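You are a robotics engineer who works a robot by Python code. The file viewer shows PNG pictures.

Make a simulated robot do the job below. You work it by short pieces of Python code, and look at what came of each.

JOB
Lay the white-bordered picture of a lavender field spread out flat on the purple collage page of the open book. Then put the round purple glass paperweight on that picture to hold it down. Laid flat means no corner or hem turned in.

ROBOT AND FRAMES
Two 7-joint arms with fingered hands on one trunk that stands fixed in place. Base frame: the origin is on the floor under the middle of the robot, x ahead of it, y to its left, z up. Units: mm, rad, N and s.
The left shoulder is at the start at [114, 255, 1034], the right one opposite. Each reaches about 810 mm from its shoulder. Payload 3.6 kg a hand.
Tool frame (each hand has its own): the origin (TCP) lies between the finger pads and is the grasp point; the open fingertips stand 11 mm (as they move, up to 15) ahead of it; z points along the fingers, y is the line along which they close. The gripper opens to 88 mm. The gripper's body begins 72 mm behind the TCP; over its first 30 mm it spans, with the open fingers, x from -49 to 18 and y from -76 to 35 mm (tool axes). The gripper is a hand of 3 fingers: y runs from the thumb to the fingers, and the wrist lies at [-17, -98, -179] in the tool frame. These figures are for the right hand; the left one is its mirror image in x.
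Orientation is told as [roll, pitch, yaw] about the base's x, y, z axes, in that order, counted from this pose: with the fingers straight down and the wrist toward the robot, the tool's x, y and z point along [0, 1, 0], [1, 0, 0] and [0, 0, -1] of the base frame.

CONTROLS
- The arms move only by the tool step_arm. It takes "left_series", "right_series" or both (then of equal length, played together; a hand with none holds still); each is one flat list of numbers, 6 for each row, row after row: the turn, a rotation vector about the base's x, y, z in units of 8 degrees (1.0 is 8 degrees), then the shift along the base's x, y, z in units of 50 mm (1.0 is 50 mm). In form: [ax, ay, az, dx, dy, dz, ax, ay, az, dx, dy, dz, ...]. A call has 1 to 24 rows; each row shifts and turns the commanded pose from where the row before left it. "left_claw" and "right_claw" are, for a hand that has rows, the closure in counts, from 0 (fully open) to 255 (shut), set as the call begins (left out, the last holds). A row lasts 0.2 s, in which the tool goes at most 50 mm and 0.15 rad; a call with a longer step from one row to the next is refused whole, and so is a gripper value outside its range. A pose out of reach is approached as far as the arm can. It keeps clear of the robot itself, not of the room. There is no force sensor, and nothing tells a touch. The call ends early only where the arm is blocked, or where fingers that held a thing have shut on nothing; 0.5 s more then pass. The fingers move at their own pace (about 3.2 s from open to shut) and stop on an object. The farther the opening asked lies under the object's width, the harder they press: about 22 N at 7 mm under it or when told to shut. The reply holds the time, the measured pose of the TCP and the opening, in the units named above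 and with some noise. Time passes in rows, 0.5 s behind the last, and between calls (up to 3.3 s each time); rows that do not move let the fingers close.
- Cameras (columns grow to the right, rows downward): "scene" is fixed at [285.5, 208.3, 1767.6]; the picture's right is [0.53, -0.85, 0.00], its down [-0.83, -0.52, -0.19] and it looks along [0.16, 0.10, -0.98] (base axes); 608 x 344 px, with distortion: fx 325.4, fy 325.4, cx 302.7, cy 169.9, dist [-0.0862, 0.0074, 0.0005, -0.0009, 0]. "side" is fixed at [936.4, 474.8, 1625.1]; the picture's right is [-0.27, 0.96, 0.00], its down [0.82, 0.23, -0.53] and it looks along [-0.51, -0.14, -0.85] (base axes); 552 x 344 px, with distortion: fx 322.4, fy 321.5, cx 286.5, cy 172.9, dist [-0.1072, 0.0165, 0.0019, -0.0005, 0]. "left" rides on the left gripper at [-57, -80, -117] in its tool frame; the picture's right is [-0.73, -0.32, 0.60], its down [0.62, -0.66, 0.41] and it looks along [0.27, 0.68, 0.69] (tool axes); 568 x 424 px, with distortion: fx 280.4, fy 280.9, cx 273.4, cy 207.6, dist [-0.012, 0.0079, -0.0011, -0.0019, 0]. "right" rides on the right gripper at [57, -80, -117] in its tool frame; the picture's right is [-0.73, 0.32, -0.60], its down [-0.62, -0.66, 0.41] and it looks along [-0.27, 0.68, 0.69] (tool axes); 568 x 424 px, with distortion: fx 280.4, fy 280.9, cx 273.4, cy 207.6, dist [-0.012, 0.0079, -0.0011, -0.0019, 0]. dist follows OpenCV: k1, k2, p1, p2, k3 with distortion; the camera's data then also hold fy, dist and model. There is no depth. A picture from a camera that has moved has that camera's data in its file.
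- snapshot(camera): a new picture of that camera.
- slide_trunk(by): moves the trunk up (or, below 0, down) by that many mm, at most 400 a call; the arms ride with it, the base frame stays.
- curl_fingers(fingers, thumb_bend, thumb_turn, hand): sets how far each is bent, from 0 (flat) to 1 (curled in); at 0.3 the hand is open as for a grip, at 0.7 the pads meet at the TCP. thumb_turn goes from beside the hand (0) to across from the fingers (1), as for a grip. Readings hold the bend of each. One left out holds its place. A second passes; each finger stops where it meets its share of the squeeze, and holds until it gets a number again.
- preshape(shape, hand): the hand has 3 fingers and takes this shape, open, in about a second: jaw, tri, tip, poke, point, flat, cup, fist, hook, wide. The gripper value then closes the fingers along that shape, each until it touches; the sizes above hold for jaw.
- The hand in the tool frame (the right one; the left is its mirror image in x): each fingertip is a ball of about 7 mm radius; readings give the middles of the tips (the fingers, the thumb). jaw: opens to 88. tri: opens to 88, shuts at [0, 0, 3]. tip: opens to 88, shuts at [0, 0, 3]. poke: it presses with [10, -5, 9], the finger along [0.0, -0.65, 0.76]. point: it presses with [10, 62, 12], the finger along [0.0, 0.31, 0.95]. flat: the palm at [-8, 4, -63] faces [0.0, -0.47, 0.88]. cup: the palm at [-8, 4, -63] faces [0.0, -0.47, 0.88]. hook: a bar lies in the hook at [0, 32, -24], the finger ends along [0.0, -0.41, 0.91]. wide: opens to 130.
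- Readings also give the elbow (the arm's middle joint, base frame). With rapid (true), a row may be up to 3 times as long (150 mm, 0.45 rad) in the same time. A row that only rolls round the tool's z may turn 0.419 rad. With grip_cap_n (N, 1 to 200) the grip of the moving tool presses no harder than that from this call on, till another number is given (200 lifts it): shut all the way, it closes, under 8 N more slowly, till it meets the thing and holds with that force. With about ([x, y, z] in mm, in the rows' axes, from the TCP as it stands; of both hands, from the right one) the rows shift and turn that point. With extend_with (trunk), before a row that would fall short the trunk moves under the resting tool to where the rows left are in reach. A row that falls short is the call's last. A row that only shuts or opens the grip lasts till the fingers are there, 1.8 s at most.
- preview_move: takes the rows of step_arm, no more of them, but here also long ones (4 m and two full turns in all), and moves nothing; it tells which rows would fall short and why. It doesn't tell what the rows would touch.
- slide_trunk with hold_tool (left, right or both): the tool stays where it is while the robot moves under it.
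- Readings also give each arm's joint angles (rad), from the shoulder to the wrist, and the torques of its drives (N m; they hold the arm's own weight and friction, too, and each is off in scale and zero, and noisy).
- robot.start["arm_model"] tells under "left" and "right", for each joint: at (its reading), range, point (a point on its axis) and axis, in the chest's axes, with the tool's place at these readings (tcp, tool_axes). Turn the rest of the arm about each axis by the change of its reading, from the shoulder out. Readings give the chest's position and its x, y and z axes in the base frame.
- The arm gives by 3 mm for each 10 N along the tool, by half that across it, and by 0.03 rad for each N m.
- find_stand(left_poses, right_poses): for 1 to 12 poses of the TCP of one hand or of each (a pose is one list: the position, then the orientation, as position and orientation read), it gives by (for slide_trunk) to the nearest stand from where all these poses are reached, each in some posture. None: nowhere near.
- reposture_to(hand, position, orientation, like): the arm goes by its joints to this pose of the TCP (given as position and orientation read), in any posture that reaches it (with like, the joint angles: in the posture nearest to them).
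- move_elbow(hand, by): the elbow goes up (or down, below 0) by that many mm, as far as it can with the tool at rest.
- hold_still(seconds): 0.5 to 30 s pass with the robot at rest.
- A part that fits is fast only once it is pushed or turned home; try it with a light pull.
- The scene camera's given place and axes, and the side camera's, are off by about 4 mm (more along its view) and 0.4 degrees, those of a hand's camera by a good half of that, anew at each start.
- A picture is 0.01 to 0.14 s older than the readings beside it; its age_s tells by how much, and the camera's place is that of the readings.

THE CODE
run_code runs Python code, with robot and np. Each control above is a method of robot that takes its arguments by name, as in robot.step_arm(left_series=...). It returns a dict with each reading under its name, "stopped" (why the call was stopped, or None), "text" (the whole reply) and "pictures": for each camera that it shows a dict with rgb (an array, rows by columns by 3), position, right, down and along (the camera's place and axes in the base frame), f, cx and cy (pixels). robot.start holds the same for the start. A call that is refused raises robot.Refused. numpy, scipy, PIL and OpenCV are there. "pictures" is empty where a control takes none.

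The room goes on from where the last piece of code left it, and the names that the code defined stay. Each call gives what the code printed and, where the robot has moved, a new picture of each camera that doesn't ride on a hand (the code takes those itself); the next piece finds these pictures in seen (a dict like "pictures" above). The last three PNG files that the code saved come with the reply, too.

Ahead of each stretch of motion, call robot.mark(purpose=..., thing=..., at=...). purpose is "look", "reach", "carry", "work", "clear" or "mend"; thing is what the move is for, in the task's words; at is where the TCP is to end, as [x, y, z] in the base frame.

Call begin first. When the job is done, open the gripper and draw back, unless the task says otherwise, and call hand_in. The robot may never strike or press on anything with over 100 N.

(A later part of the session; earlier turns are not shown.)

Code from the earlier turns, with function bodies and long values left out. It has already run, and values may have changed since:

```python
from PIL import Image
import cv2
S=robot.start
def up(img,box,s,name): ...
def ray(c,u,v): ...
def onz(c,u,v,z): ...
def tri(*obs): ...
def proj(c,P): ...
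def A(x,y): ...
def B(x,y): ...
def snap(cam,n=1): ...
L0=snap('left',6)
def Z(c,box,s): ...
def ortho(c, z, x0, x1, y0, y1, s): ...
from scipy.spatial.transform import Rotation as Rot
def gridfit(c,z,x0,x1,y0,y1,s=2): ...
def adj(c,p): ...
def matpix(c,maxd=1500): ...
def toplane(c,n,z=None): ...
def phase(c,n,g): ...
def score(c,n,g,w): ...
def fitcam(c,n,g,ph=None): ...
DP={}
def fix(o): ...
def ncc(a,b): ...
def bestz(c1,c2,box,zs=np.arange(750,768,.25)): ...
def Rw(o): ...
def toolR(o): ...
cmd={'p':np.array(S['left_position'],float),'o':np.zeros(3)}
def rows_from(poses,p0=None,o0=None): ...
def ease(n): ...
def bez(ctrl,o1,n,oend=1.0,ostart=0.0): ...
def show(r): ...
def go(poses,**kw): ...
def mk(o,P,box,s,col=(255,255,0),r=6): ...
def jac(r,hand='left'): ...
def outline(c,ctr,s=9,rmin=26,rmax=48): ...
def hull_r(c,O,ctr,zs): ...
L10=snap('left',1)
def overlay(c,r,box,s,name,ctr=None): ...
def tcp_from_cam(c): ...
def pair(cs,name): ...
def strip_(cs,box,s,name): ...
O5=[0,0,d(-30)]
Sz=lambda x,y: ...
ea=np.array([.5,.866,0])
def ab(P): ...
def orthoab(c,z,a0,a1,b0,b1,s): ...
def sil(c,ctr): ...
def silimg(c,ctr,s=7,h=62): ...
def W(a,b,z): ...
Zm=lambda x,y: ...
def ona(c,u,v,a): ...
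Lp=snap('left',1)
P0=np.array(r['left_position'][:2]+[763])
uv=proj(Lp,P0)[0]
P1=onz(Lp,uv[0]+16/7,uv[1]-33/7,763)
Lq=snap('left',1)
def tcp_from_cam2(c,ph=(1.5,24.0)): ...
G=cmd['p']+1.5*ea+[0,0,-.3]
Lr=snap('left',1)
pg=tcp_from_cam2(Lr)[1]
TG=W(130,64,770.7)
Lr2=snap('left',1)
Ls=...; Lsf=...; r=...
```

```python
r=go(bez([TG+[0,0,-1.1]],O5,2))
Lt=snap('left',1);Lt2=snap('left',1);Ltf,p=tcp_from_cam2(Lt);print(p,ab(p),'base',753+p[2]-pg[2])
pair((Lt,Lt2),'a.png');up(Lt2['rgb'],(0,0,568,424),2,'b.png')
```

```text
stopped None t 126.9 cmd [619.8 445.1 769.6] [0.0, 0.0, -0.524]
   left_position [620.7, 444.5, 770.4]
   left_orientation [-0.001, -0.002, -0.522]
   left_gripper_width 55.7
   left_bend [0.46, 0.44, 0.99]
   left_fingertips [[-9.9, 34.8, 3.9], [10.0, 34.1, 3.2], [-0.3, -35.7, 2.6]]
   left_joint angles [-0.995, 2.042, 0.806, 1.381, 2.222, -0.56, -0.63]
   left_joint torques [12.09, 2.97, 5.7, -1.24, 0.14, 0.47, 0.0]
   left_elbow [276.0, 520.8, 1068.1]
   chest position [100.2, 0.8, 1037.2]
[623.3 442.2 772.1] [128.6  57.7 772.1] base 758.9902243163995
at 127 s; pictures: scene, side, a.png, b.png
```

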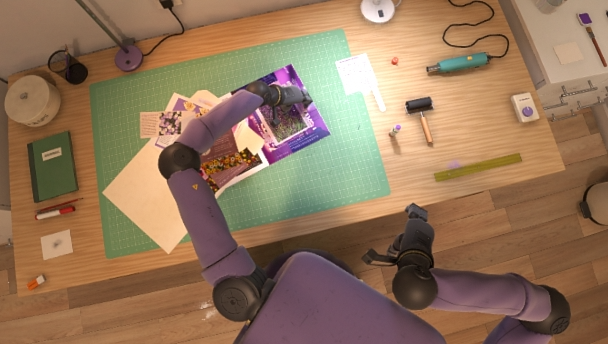

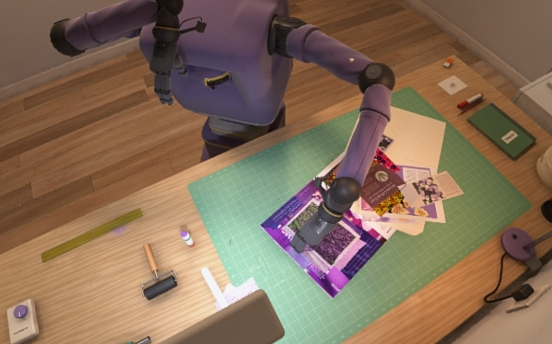

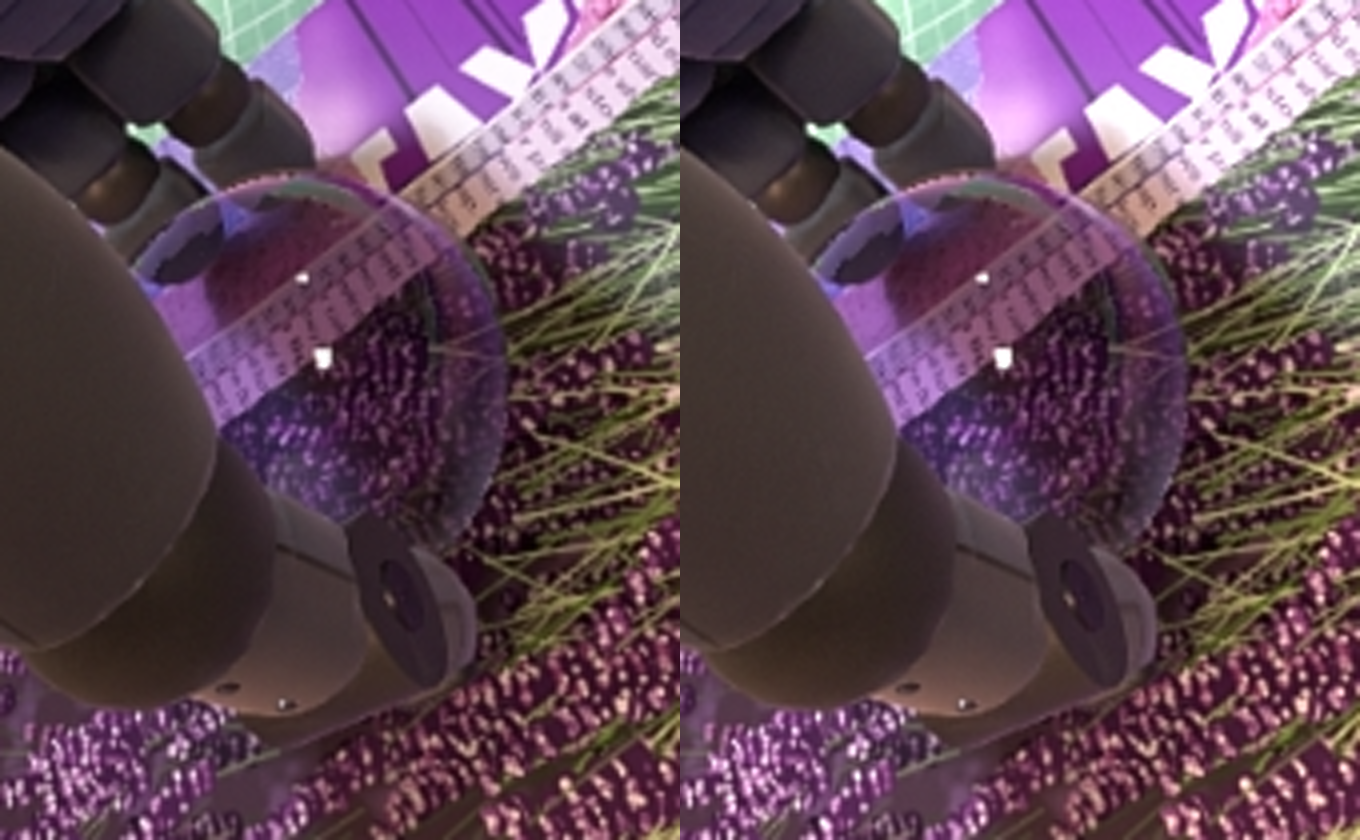

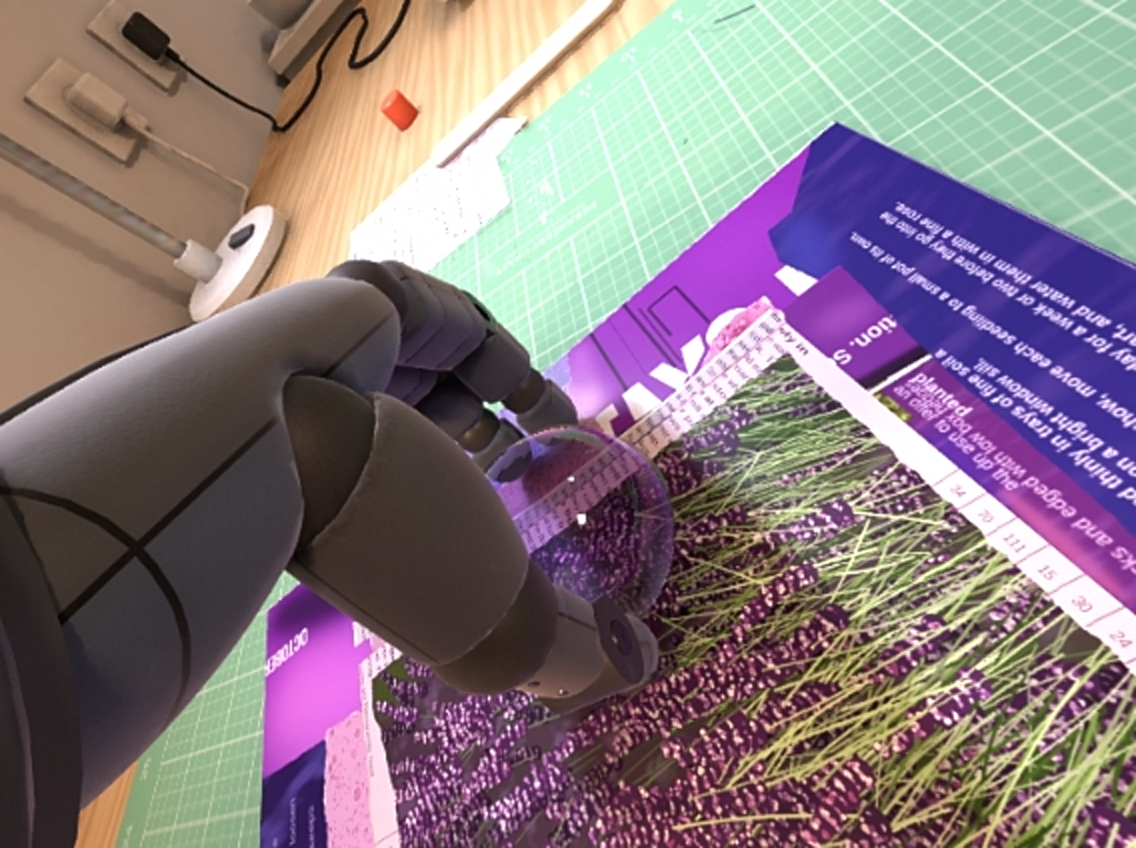

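```python
def shift(c1,c2,box):
    g=[cv2.cvtColor(c['rgb'][box[1]:box[3],box[0]:box[2]],cv2.COLOR_RGB2GRAY).astype(np.float32) for c in (c1,c2)]
    M=np.eye(2,3,dtype=np.float32);M[:,2]=cv2.phaseCorrelate(g[0].copy(),g[1].copy())[0]
    try: cc,M=cv2.findTransformECC(g[0],g[1],M,cv2.MOTION_TRANSLATION)
    except Exception as e: cc=0
    return np.round([M[0,2],M[1,2],cc],2).tolist()
BX={'page':(420,95,540,150),'pic':(370,220,470,330),'picfar':(200,350,290,420),'pw':(275,205,335,270)}
def shifts(c1,c2): print({k:shift(c1,c2,b) for k,b in BX.items()})
shifts(Ls,Lt)
r=go(bez([TG+[0,0,-1.9]],O5,2))
Lu=snap('left',1);Lu2=snap('left',1);shifts(Lt,Lu);shifts(Lu,Lu2)
pair((Lu,Lu2),'a.png');up(Lu2['rgb'],(0,0,568,424),2,'b.png')
```

```text
{'page': [0.32, -0.14, 0.99], 'pic': [0.46, 0.19, 0.98], 'picfar': [0.01, 0.31, 0.99], 'pw': [-0.02, 0.02, 1.0]}
stopped None t 127.7 cmd [619.8 445.1 768.8] [0.0, 0.0, -0.524]
   left_position [619.4, 445.3, 769.7]
   left_orientation [-0.001, -0.002, -0.522]
   left_gripper_width 55.7
   left_bend [0.46, 0.44, 0.99]
   left_fingertips [[-9.9, 34.8, 3.9], [10.0, 34.1, 3.2], [-0.3, -35.7, 2.6]]
   left_joint angles [-0.997, 2.042, 0.808, 1.379, 2.224, -0.56, -0.632]
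   left_joint torques [11.11, 3.07, 5.05, -1.01, 0.08, 0.29, -0.01]
   left_elbow [275.9, 521.9, 1065.7]
   chest position [100.0, 0.7, 1037.2]
{'page': [0.62, -1.06, 1.0], 'pic': [0.59, -0.99, 1.0], 'picfar': [0.36, -0.78, 0.98], 'pw': [0.18, -0.34, 0.98]}
{'page': [0.0, -0.01, 1.0], 'pic': [-0.0, -0.01, 1.0], 'picfar': [0.01, 0.0, 1.0], 'pw': [0.01, 0.02, 1.0]}
at 128 s; pictures: scene, side, a.png, b.png
```

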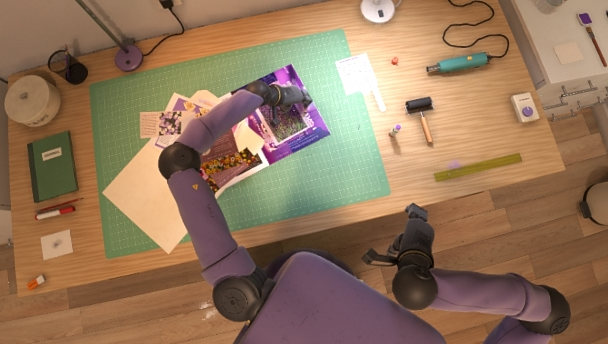

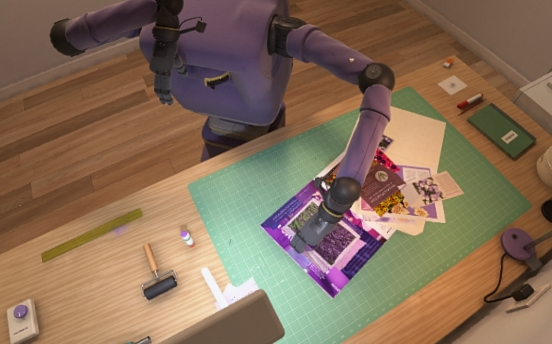

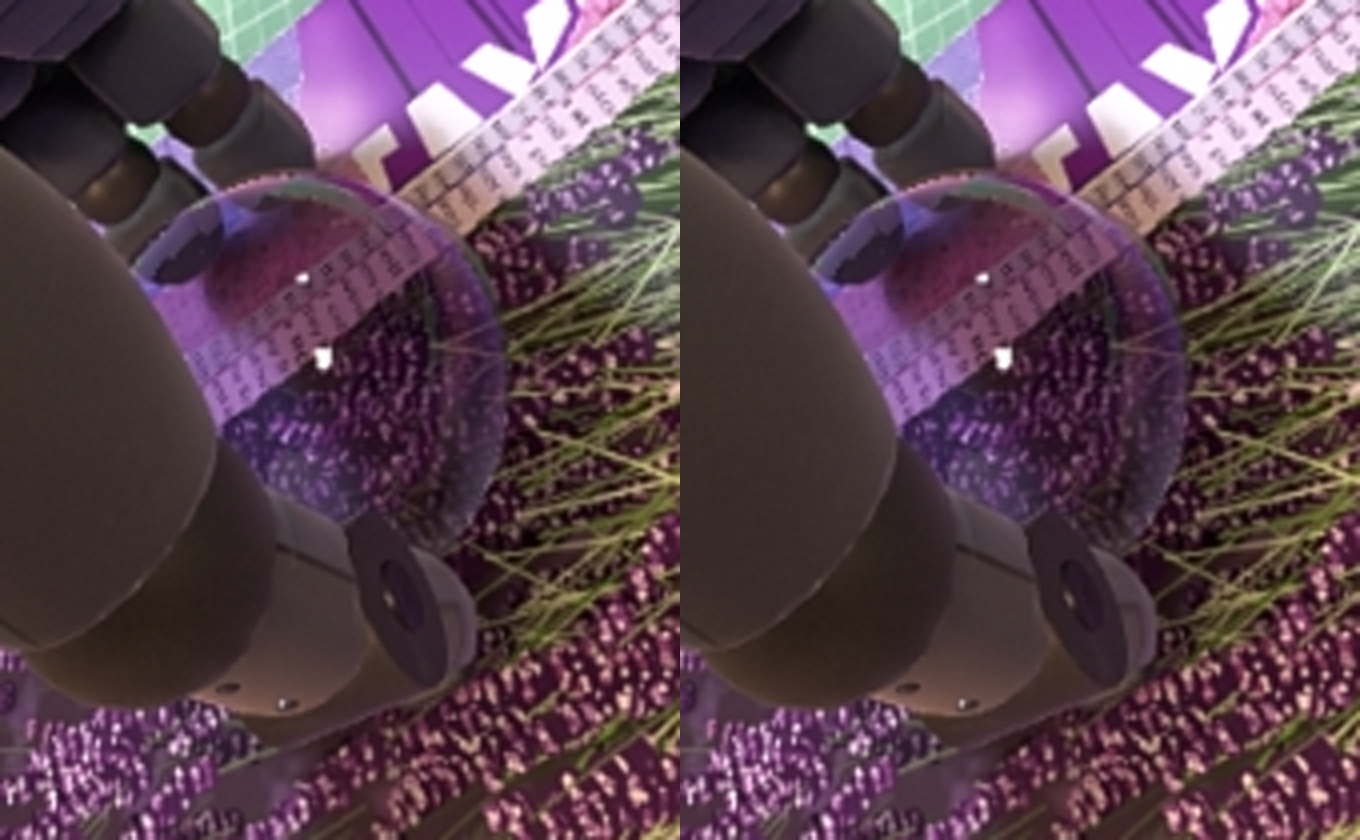

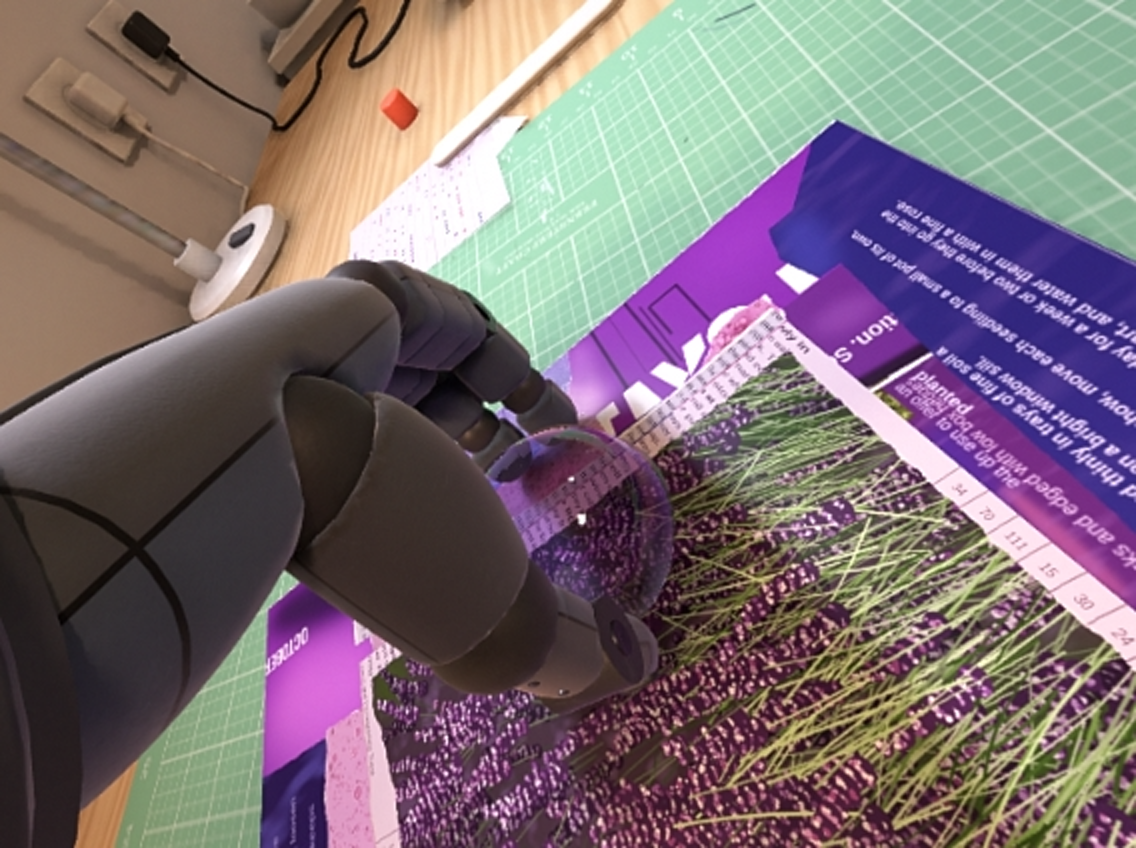

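```python
robot.mark(purpose='clear',thing='round purple glass paperweight',at=[500,490,920])
r=go([(cmd['p'],cmd['o'])],left_claw=55)
Lv=snap('left',1);Lv2=snap('left',1);Lv3=snap('left',1);shifts(Lu,Lv);shifts(Lv,Lv2);shifts(Lv,Lv3)
pair((Lv,Lv3),'a.png');up(Lv3['rgb'],(0,0,568,424),2,'b.png')
```

```text
stopped None t 128.6 cmd [619.8 445.1 768.8] [0.0, 0.0, -0.524]
   left_position [619.8, 445.5, 769.3]
   left_orientation [-0.001, 0.0, -0.522]
   left_gripper_width 70.6
   left_bend [0.39, 0.38, 0.99]
   left_fingertips [[-10.3, 42.0, 4.2], [9.9, 41.5, 4.1], [0.4, -42.5, 3.0]]
   left_joint angles [-0.998, 2.04, 0.808, 1.381, 2.224, -0.559, -0.632]
   left_joint torques [11.88, 3.11, 5.7, -1.35, 0.18, 0.36, -0.05]
   left_elbow [275.9, 521.9, 1065.7]
   chest position [100.1, 0.7, 1037.2]
{'page': [-1.91, -1.6, 1.0], 'pic': [-8.13, -9.27, 0.87], 'picfar': [-3.66, -7.68, 0.89], 'pw': [-0.63, -9.01, 0.93]}
{'page': [0.32, 0.2, 0.99], 'pic': [-2.3, -3.16, 0.95], 'picfar': [-0.19, -3.41, 0.94], 'pw': [-0.54, -2.24, 0.97]}
{'page': [0.27, 0.25, 0.99], 'pic': [-3.57, -4.81, 0.92], 'picfar': [-0.48, -4.79, 0.93], 'pw': [-1.47, -2.61, 0.89]}
at 131 s; pictures: scene, side, a.png, b.png
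```

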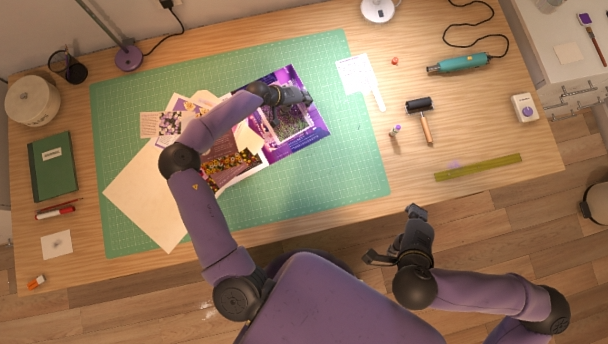

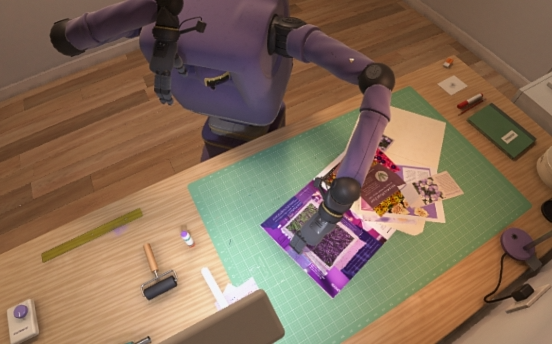

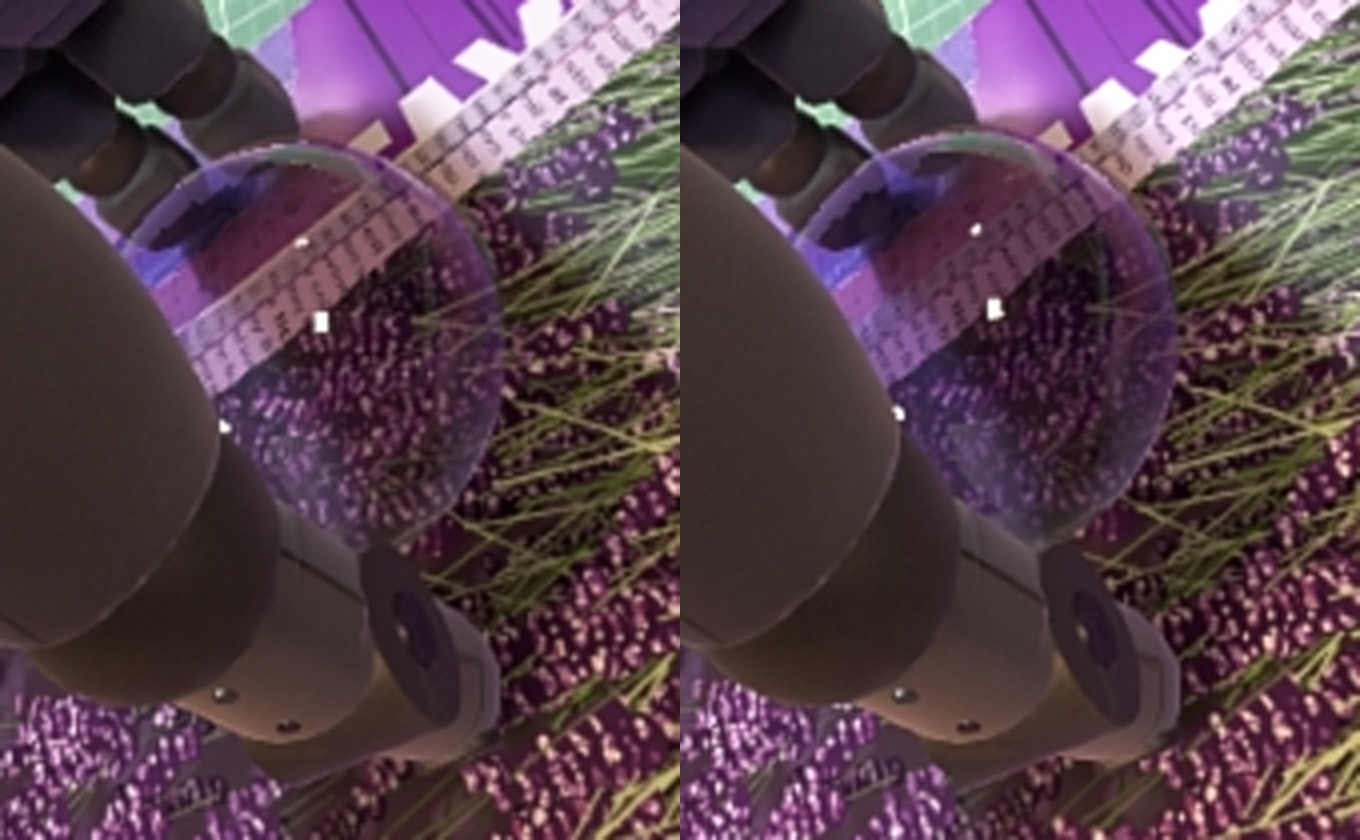

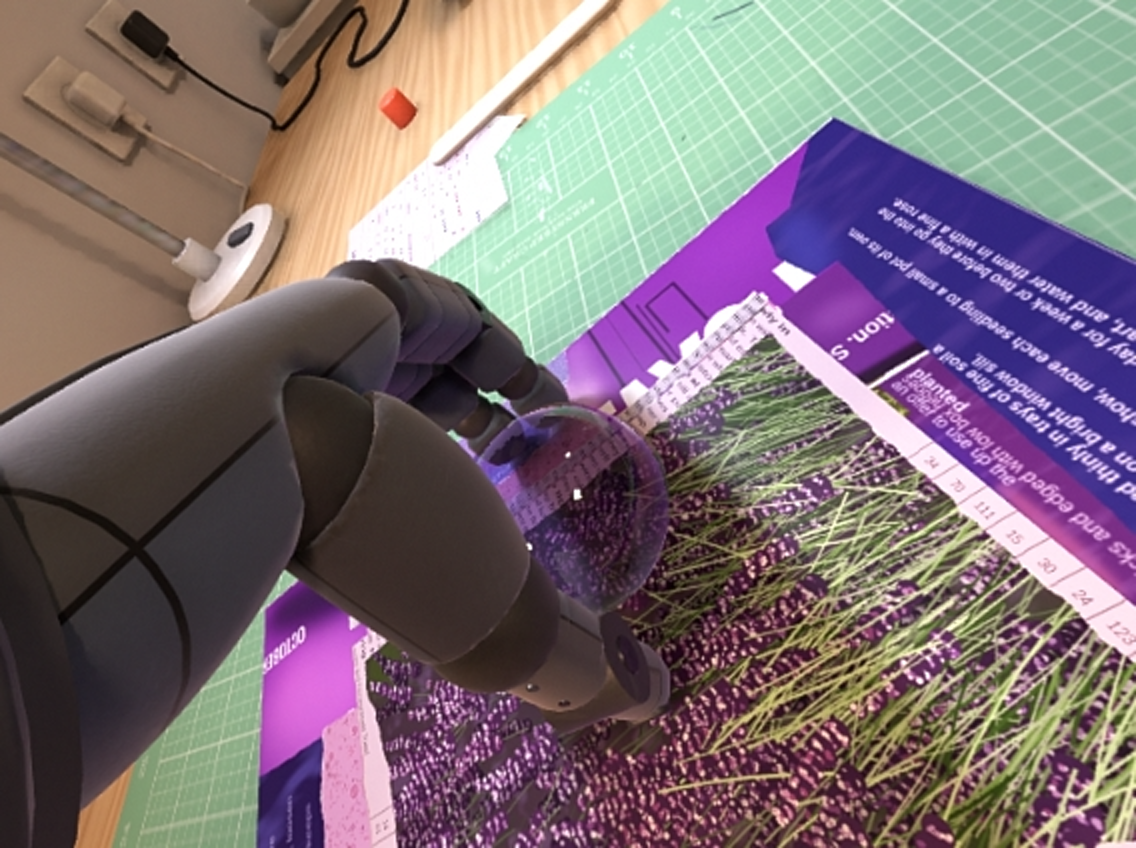

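```python
Lw=snap('left',1);Lw2=snap('left',1);shifts(Lv3,Lw);shifts(Lw,Lw2)
pair((Lw,Lw2),'a.png');up(Lw2['rgb'],(0,0,568,424),2,'b.png')
def withpose(c,ref):
    c2=dict(ref);c2['rgb']=c['rgb'];return c2
Image.fromarray(np.hstack([orthoab(withpose(c,Lsf),757,40,170,15,105,5) for c in (Ls,Lv,Lv3,Lw2)])).save('c.png')
```

```text
{'page': [0.0, -0.01, 1.0], 'pic': [-9.48, -12.22, 0.74], 'picfar': [-2.09, -10.97, 0.81], 'pw': [1.02, -0.66, 0.72]}
{'page': [-0.01, -0.02, 1.0], 'pic': [-1.92, -1.91, 0.98], 'picfar': [-0.5, -1.49, 0.96], 'pw': [-0.42, -0.05, 0.73]}
at 135 s; pictures: a.png, b.png, c.png
```

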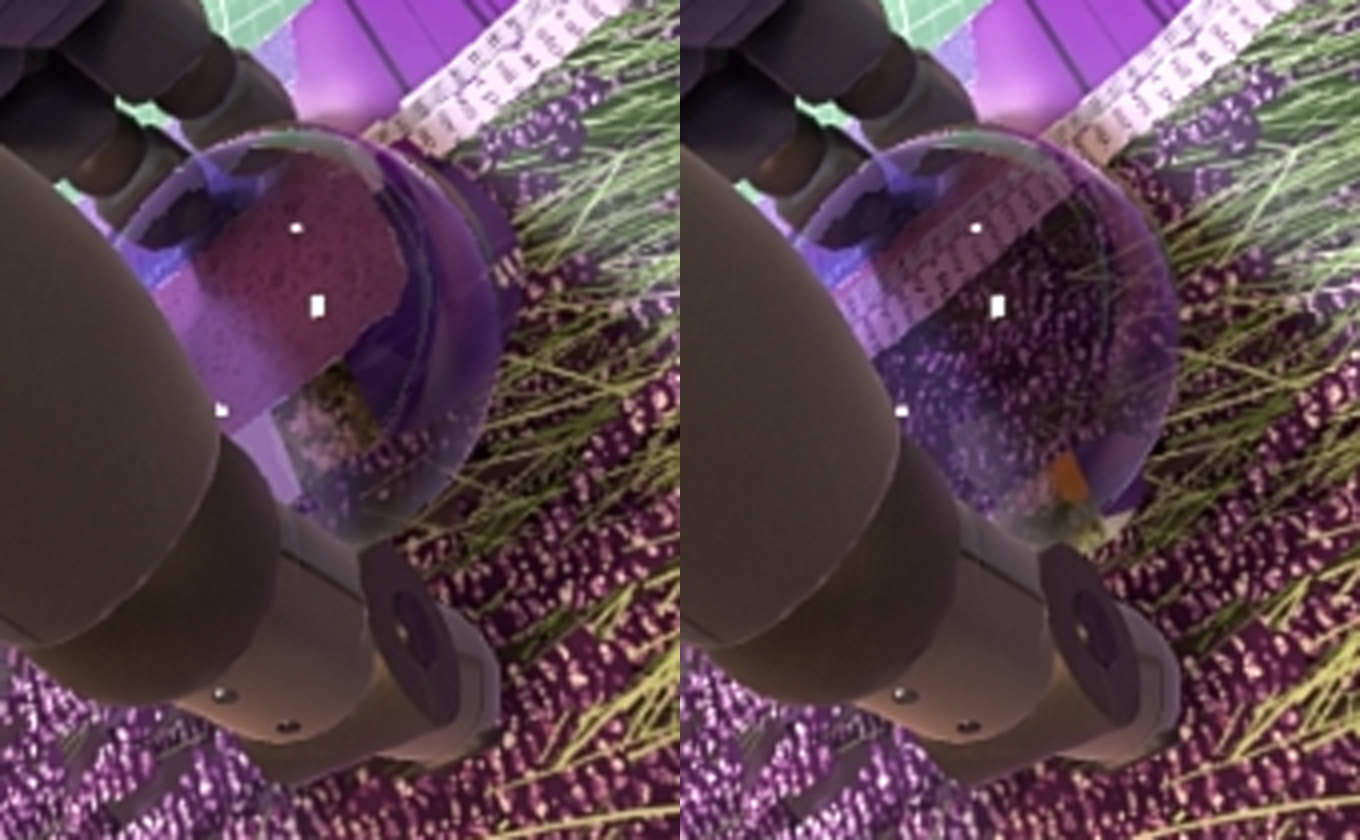

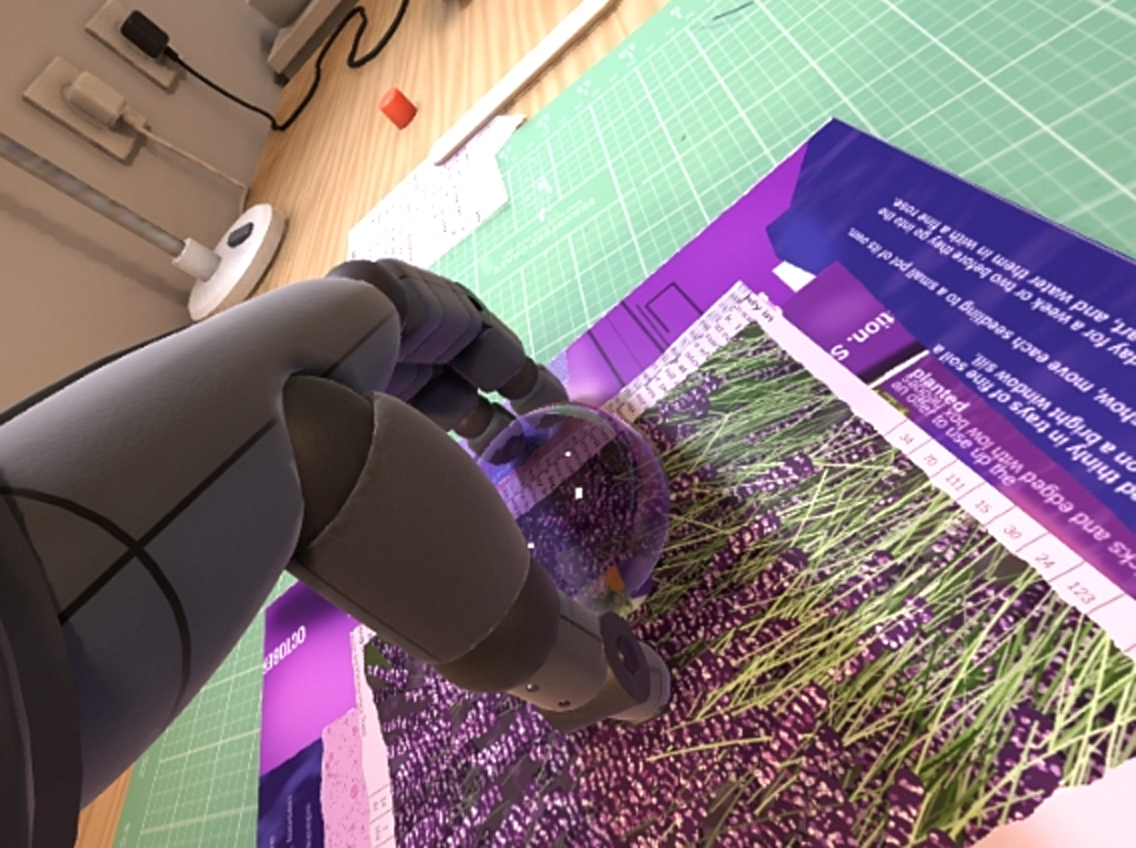

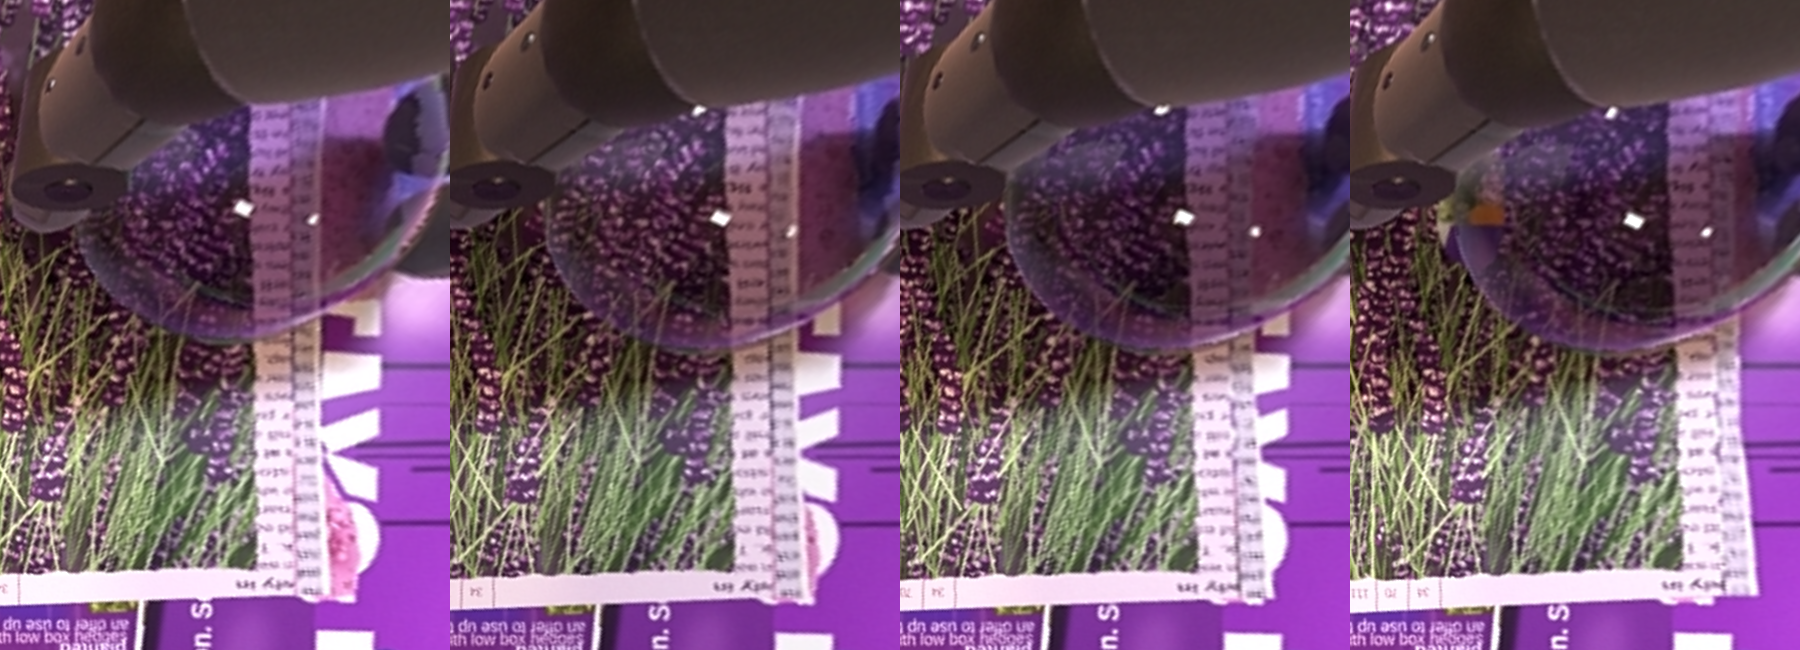

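```python
robot.mark(purpose='mend',thing='round purple glass paperweight',at=cmd['p'].round().tolist())
r=go([(cmd['p'],cmd['o'])],left_claw=108,grip_cap_n=7)
Lx=snap('left',1);robot.hold_still(seconds=0.8);Lx2=snap('left',1);shifts(Lw2,Lx);shifts(Lx,Lx2)
s1=np.array(shift(Lx,Lx2,BX['pic'])[:2])-np.array(shift(Lx,Lx2,BX['page'])[:2])
fr=[Lx,Lx2]
if np.linalg.norm(s1)>0.6 and 52.5<r['left_gripper_width']<59:
    r=go(bez([cmd['p']+[0,0,9]],O5,3));Lx3=snap('left',1);fr.append(Lx3)
pair(fr[:2],'a.png');up(fr[-1]['rgb'],(0,0,568,424),2,'b.png')
```

```text
stopped None t 137.4 cmd [619.8 445.1 768.8] [0.0, 0.0, -0.524]
   left_position [619.3, 442.9, 770.2]
   left_orientation [-0.001, -0.002, -0.522]
   left_gripper_width 55.3
   left_bend [0.45, 0.45, 1.0]
   left_fingertips [[-9.6, 35.0, 3.6], [9.9, 34.9, 3.6], [0.9, -34.9, 2.7]]
   left_joint angles [-0.997, 2.04, 0.808, 1.381, 2.224, -0.559, -0.632]
   left_joint torques [11.01, 3.39, 5.4, -1.36, 0.13, 0.3, -0.08]
   left_elbow [275.9, 521.9, 1065.7]
   chest position [100.0, 0.7, 1037.2]
{'page': [0.09, 0.38, 0.99], 'pic': [4.25, 5.96, 0.9], 'picfar': [0.93, 4.82, 0.93], 'pw': [3.13, 5.11, 0.75]}
{'page': [0.07, 0.07, 1.0], 'pic': [0.08, 0.24, 1.0], 'picfar': [-0.11, 0.28, 0.99], 'pw': [-0.06, 0.16, 0.91]}
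at 138 s; pictures: scene, side, a.png, b.png
```

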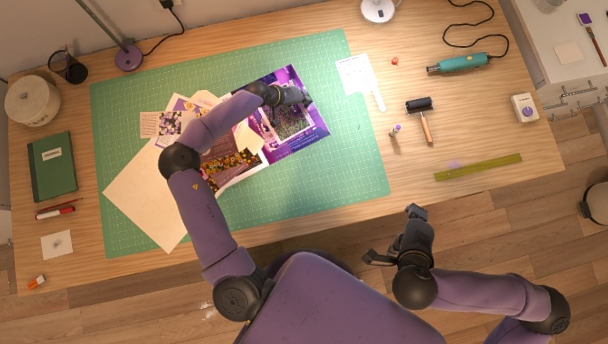

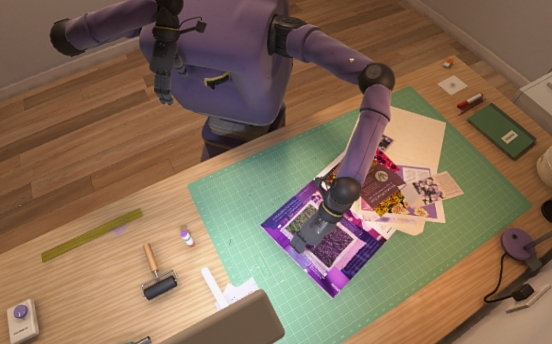

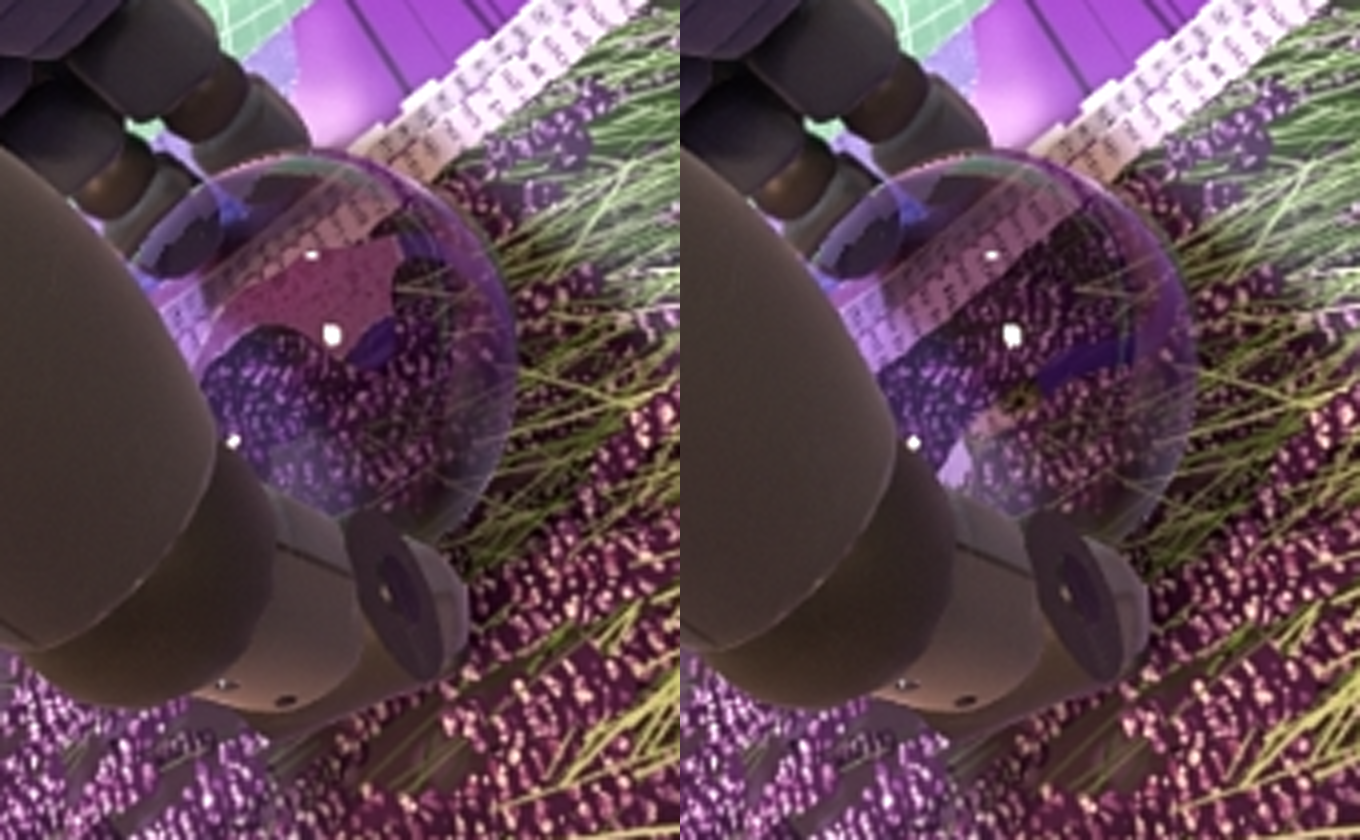

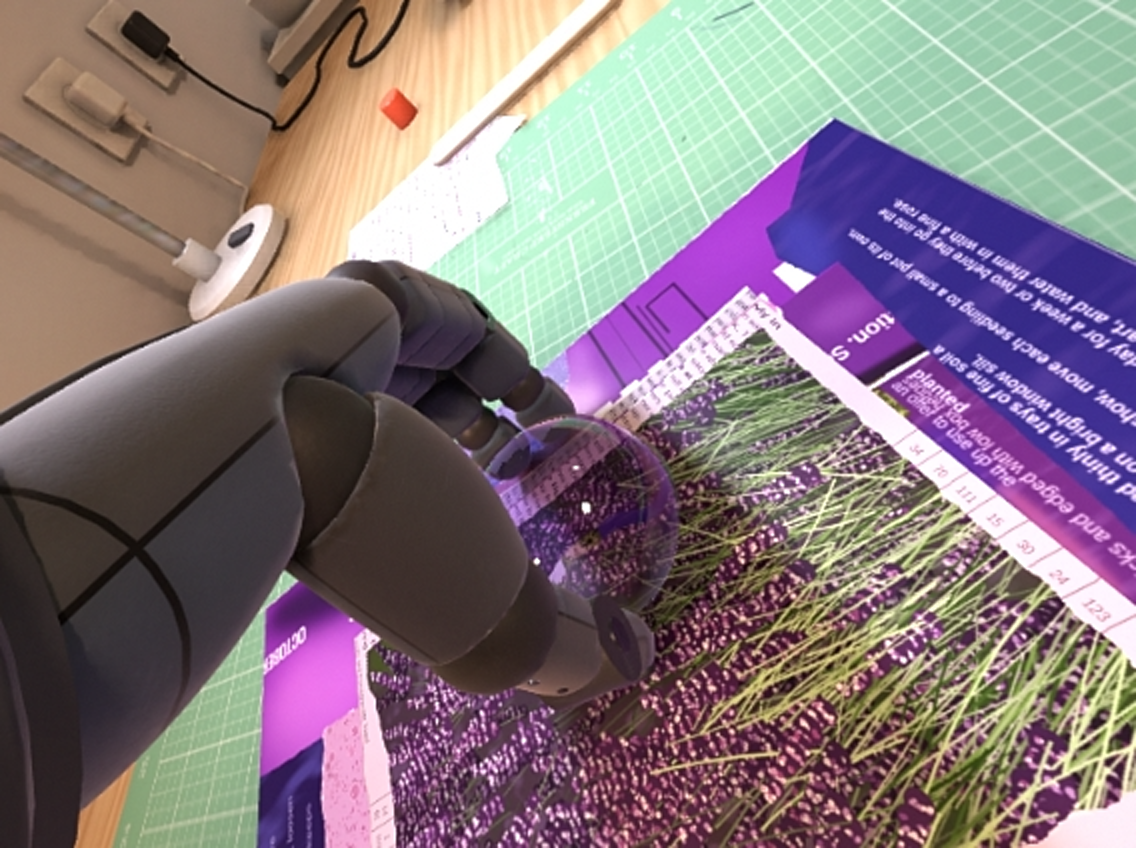

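```python
robot.mark(purpose='mend',thing='white-bordered picture of a lavender field',at=W(134,86,769).round().tolist())
r=go(bez([W(134,86,768.8)],O5,7))
Ly=snap('left',1);SDy=adj(snap('side',2),DP['SD']);SCy=adj(snap('scene',2),DP['SC'])
DPs=np.r_[Lsf['position']-Ls['position'],(Rot.from_matrix(np.stack([Lsf[k] for k in ('right','down','along')],1))*Rot.from_matrix(np.stack([Ls[k] for k in ('right','down','along')],1)).inv()).as_rotvec()*1000]
Lyf=adj(Ly,DPs)
up(Ly['rgb'],(0,0,568,424),2,'a.png')
Image.fromarray(np.hstack([orthoab(c,757,-10,290,-10,240,2.4) for c in (SDy,SCy,Lyf)])).save('c.png')
```

```text
stopped None t 139.9 cmd [602.7 459.5 768.8] [0.0, 0.0, -0.524]
   left_position [604.1, 458.4, 769.5]
   left_orientation [-0.001, -0.002, -0.522]
   left_gripper_width 55.1
   left_bend [0.45, 0.45, 1.0]
   left_fingertips [[-9.6, 35.0, 3.6], [9.9, 34.9, 3.6], [0.9, -34.9, 2.7]]
   left_joint angles [-0.927, 1.997, 0.724, 1.414, 2.262, -0.555, -0.686]
   left_joint torques [10.86, 3.96, 5.4, -1.43, 0.14, 0.17, -0.11]
   left_elbow [256.6, 530.4, 1070.0]
   chest position [100.0, 0.7, 1037.1]
at 140 s; pictures: scene, side, a.png, c.png
```

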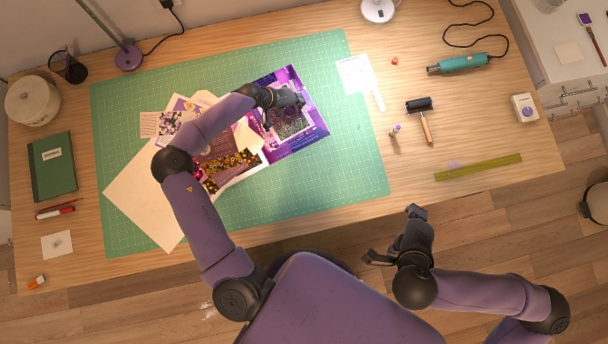

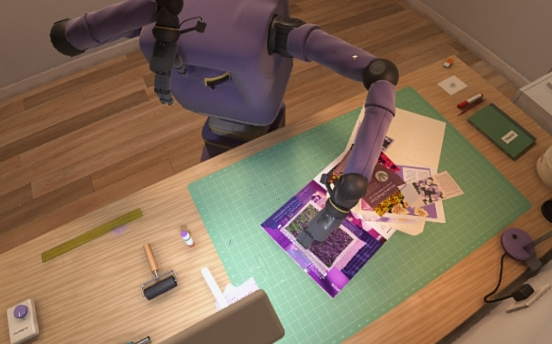

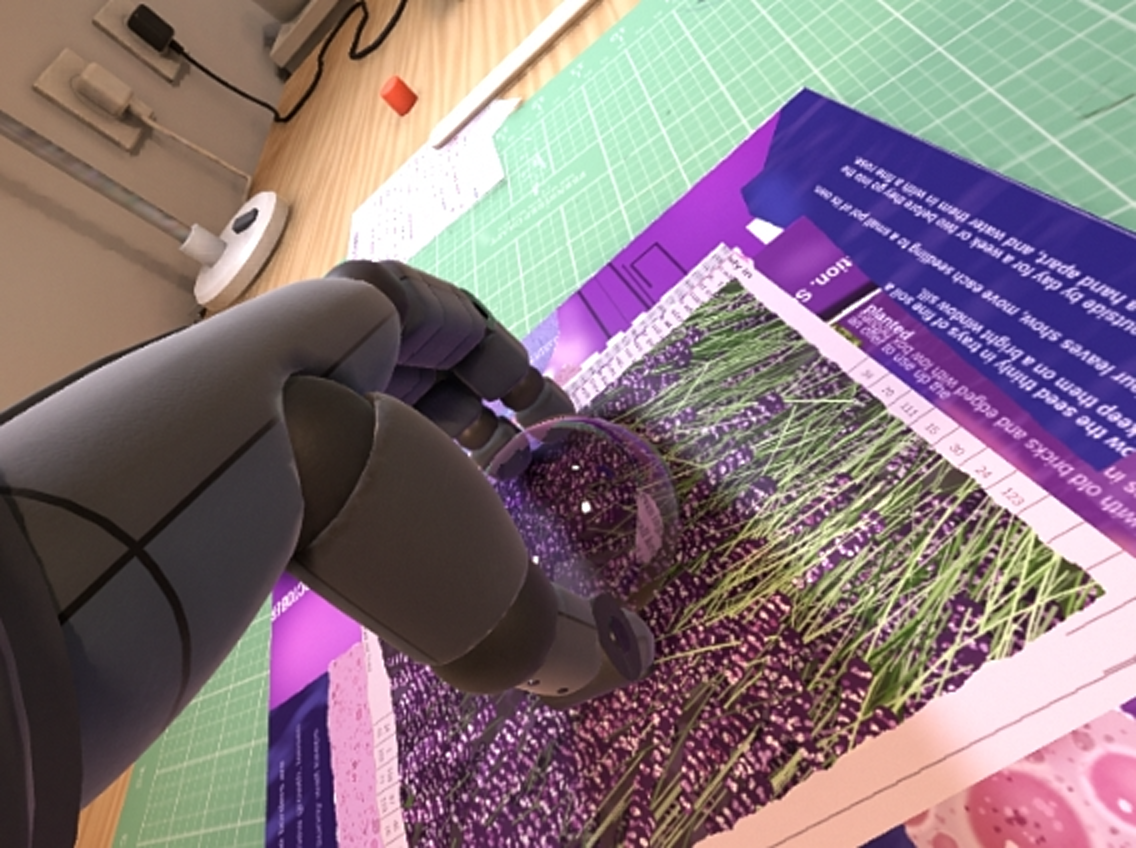

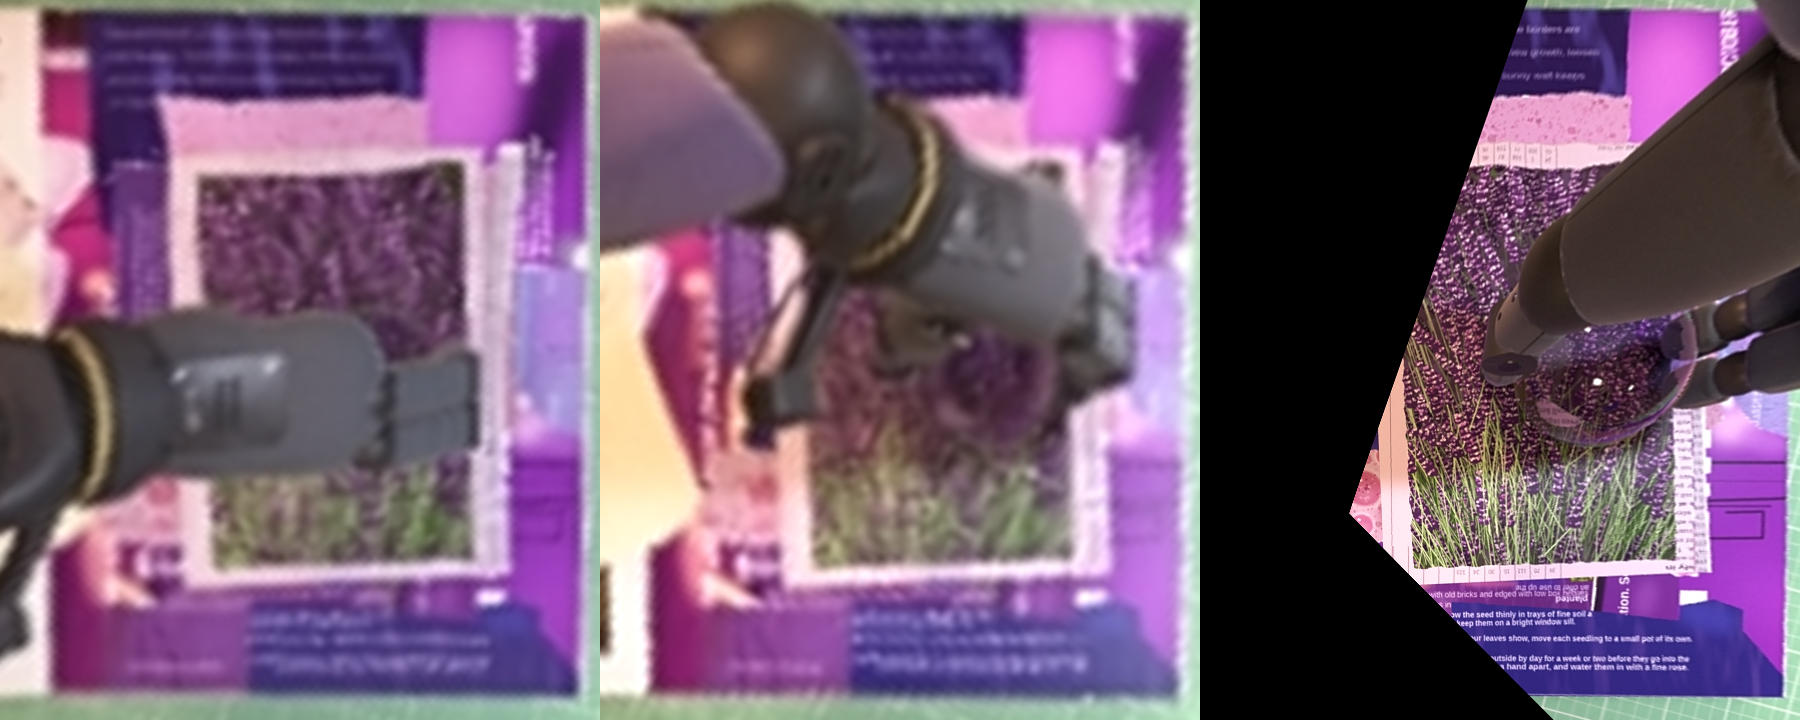

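```python
TG=W(66.5,47.5,768.8)
robot.mark(purpose='mend',thing='round purple glass paperweight',at=TG.round().tolist())
c0=cmd['p'].copy()
path=bez([c0+[0,0,15],c0+[0,0,22],TG+[0,0,22],TG+[0,0,15],TG],O5,14)
r=go(path)
Lz0=snap('left',1)
r=go([(cmd['p'],cmd['o'])],left_claw=55)
Lz1=snap('left',1);robot.hold_still(seconds=1.0);Lz2=snap('left',1)
BX={'page':(430,170,530,240),'pic':(200,375,280,420),'pw':(275,205,335,270)}
shifts(Lz0,Lz1);shifts(Lz1,Lz2)
up(Lz2['rgb'],(0,0,568,424),2,'a.png')
Image.fromarray(np.hstack([cv2.resize(c['rgb'][190:390,220:370],None,fx=4,fy=4,interpolation=cv2.INTER_CUBIC) for c in (Lz0,Lz1,Lz2)])).save('b.png')
```

```text
stopped None t 142.9 cmd [602.3 381.8 768.8] [0.0, 0.0, -0.524]
   left_position [604.1, 382.0, 770.4]
   left_orientation [-0.001, -0.002, -0.522]
   left_gripper_width 55.1
   left_bend [0.45, 0.45, 1.0]
   left_fingertips [[-9.6, 35.0, 3.6], [9.9, 34.9, 3.6], [0.9, -34.9, 2.7]]
   left_joint angles [-0.808, 2.128, 0.555, 1.621, 2.065, -0.37, -0.309]
   left_joint torques [11.44, 4.22, 5.83, -1.94, 0.16, 0.41, -0.11]
   left_elbow [283.7, 510.6, 1098.9]
   chest position [100.1, 0.6, 1037.1]
stopped None t 143.9 cmd [602.3 381.8 768.8] [0.0, 0.0, -0.524]
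   left_position [601.7, 381.4, 768.8]
   left_orientation [-0.001, 0.0, -0.522]
   left_gripper_width 70.6
   left_bend [0.39, 0.37, 0.99]
   left_fingertips [[-10.1, 41.7, 3.2], [9.6, 41.9, 4.2], [-0.3, -43.6, 2.3]]
   left_joint angles [-0.813, 2.128, 0.559, 1.618, 2.066, -0.37, -0.312]
   left_joint torques [11.1, 4.17, 5.71, -1.73, 0.15, 0.37, -0.09]
   left_elbow [284.4, 509.7, 1098.6]
   chest position [100.1, 0.6, 1037.1]
{'page': [1.55, -2.79, 0.98], 'pic': [0.32, -1.83, 0.97], 'pw': [0.56, -3.41, 0.97]}
{'page': [-0.03, 0.25, 0.93], 'pic': [0.05, -1.48, 0.93], 'pw': [0.35, -1.82, 0.95]}
at 147 s; pictures: scene, side, a.png, b.png
```

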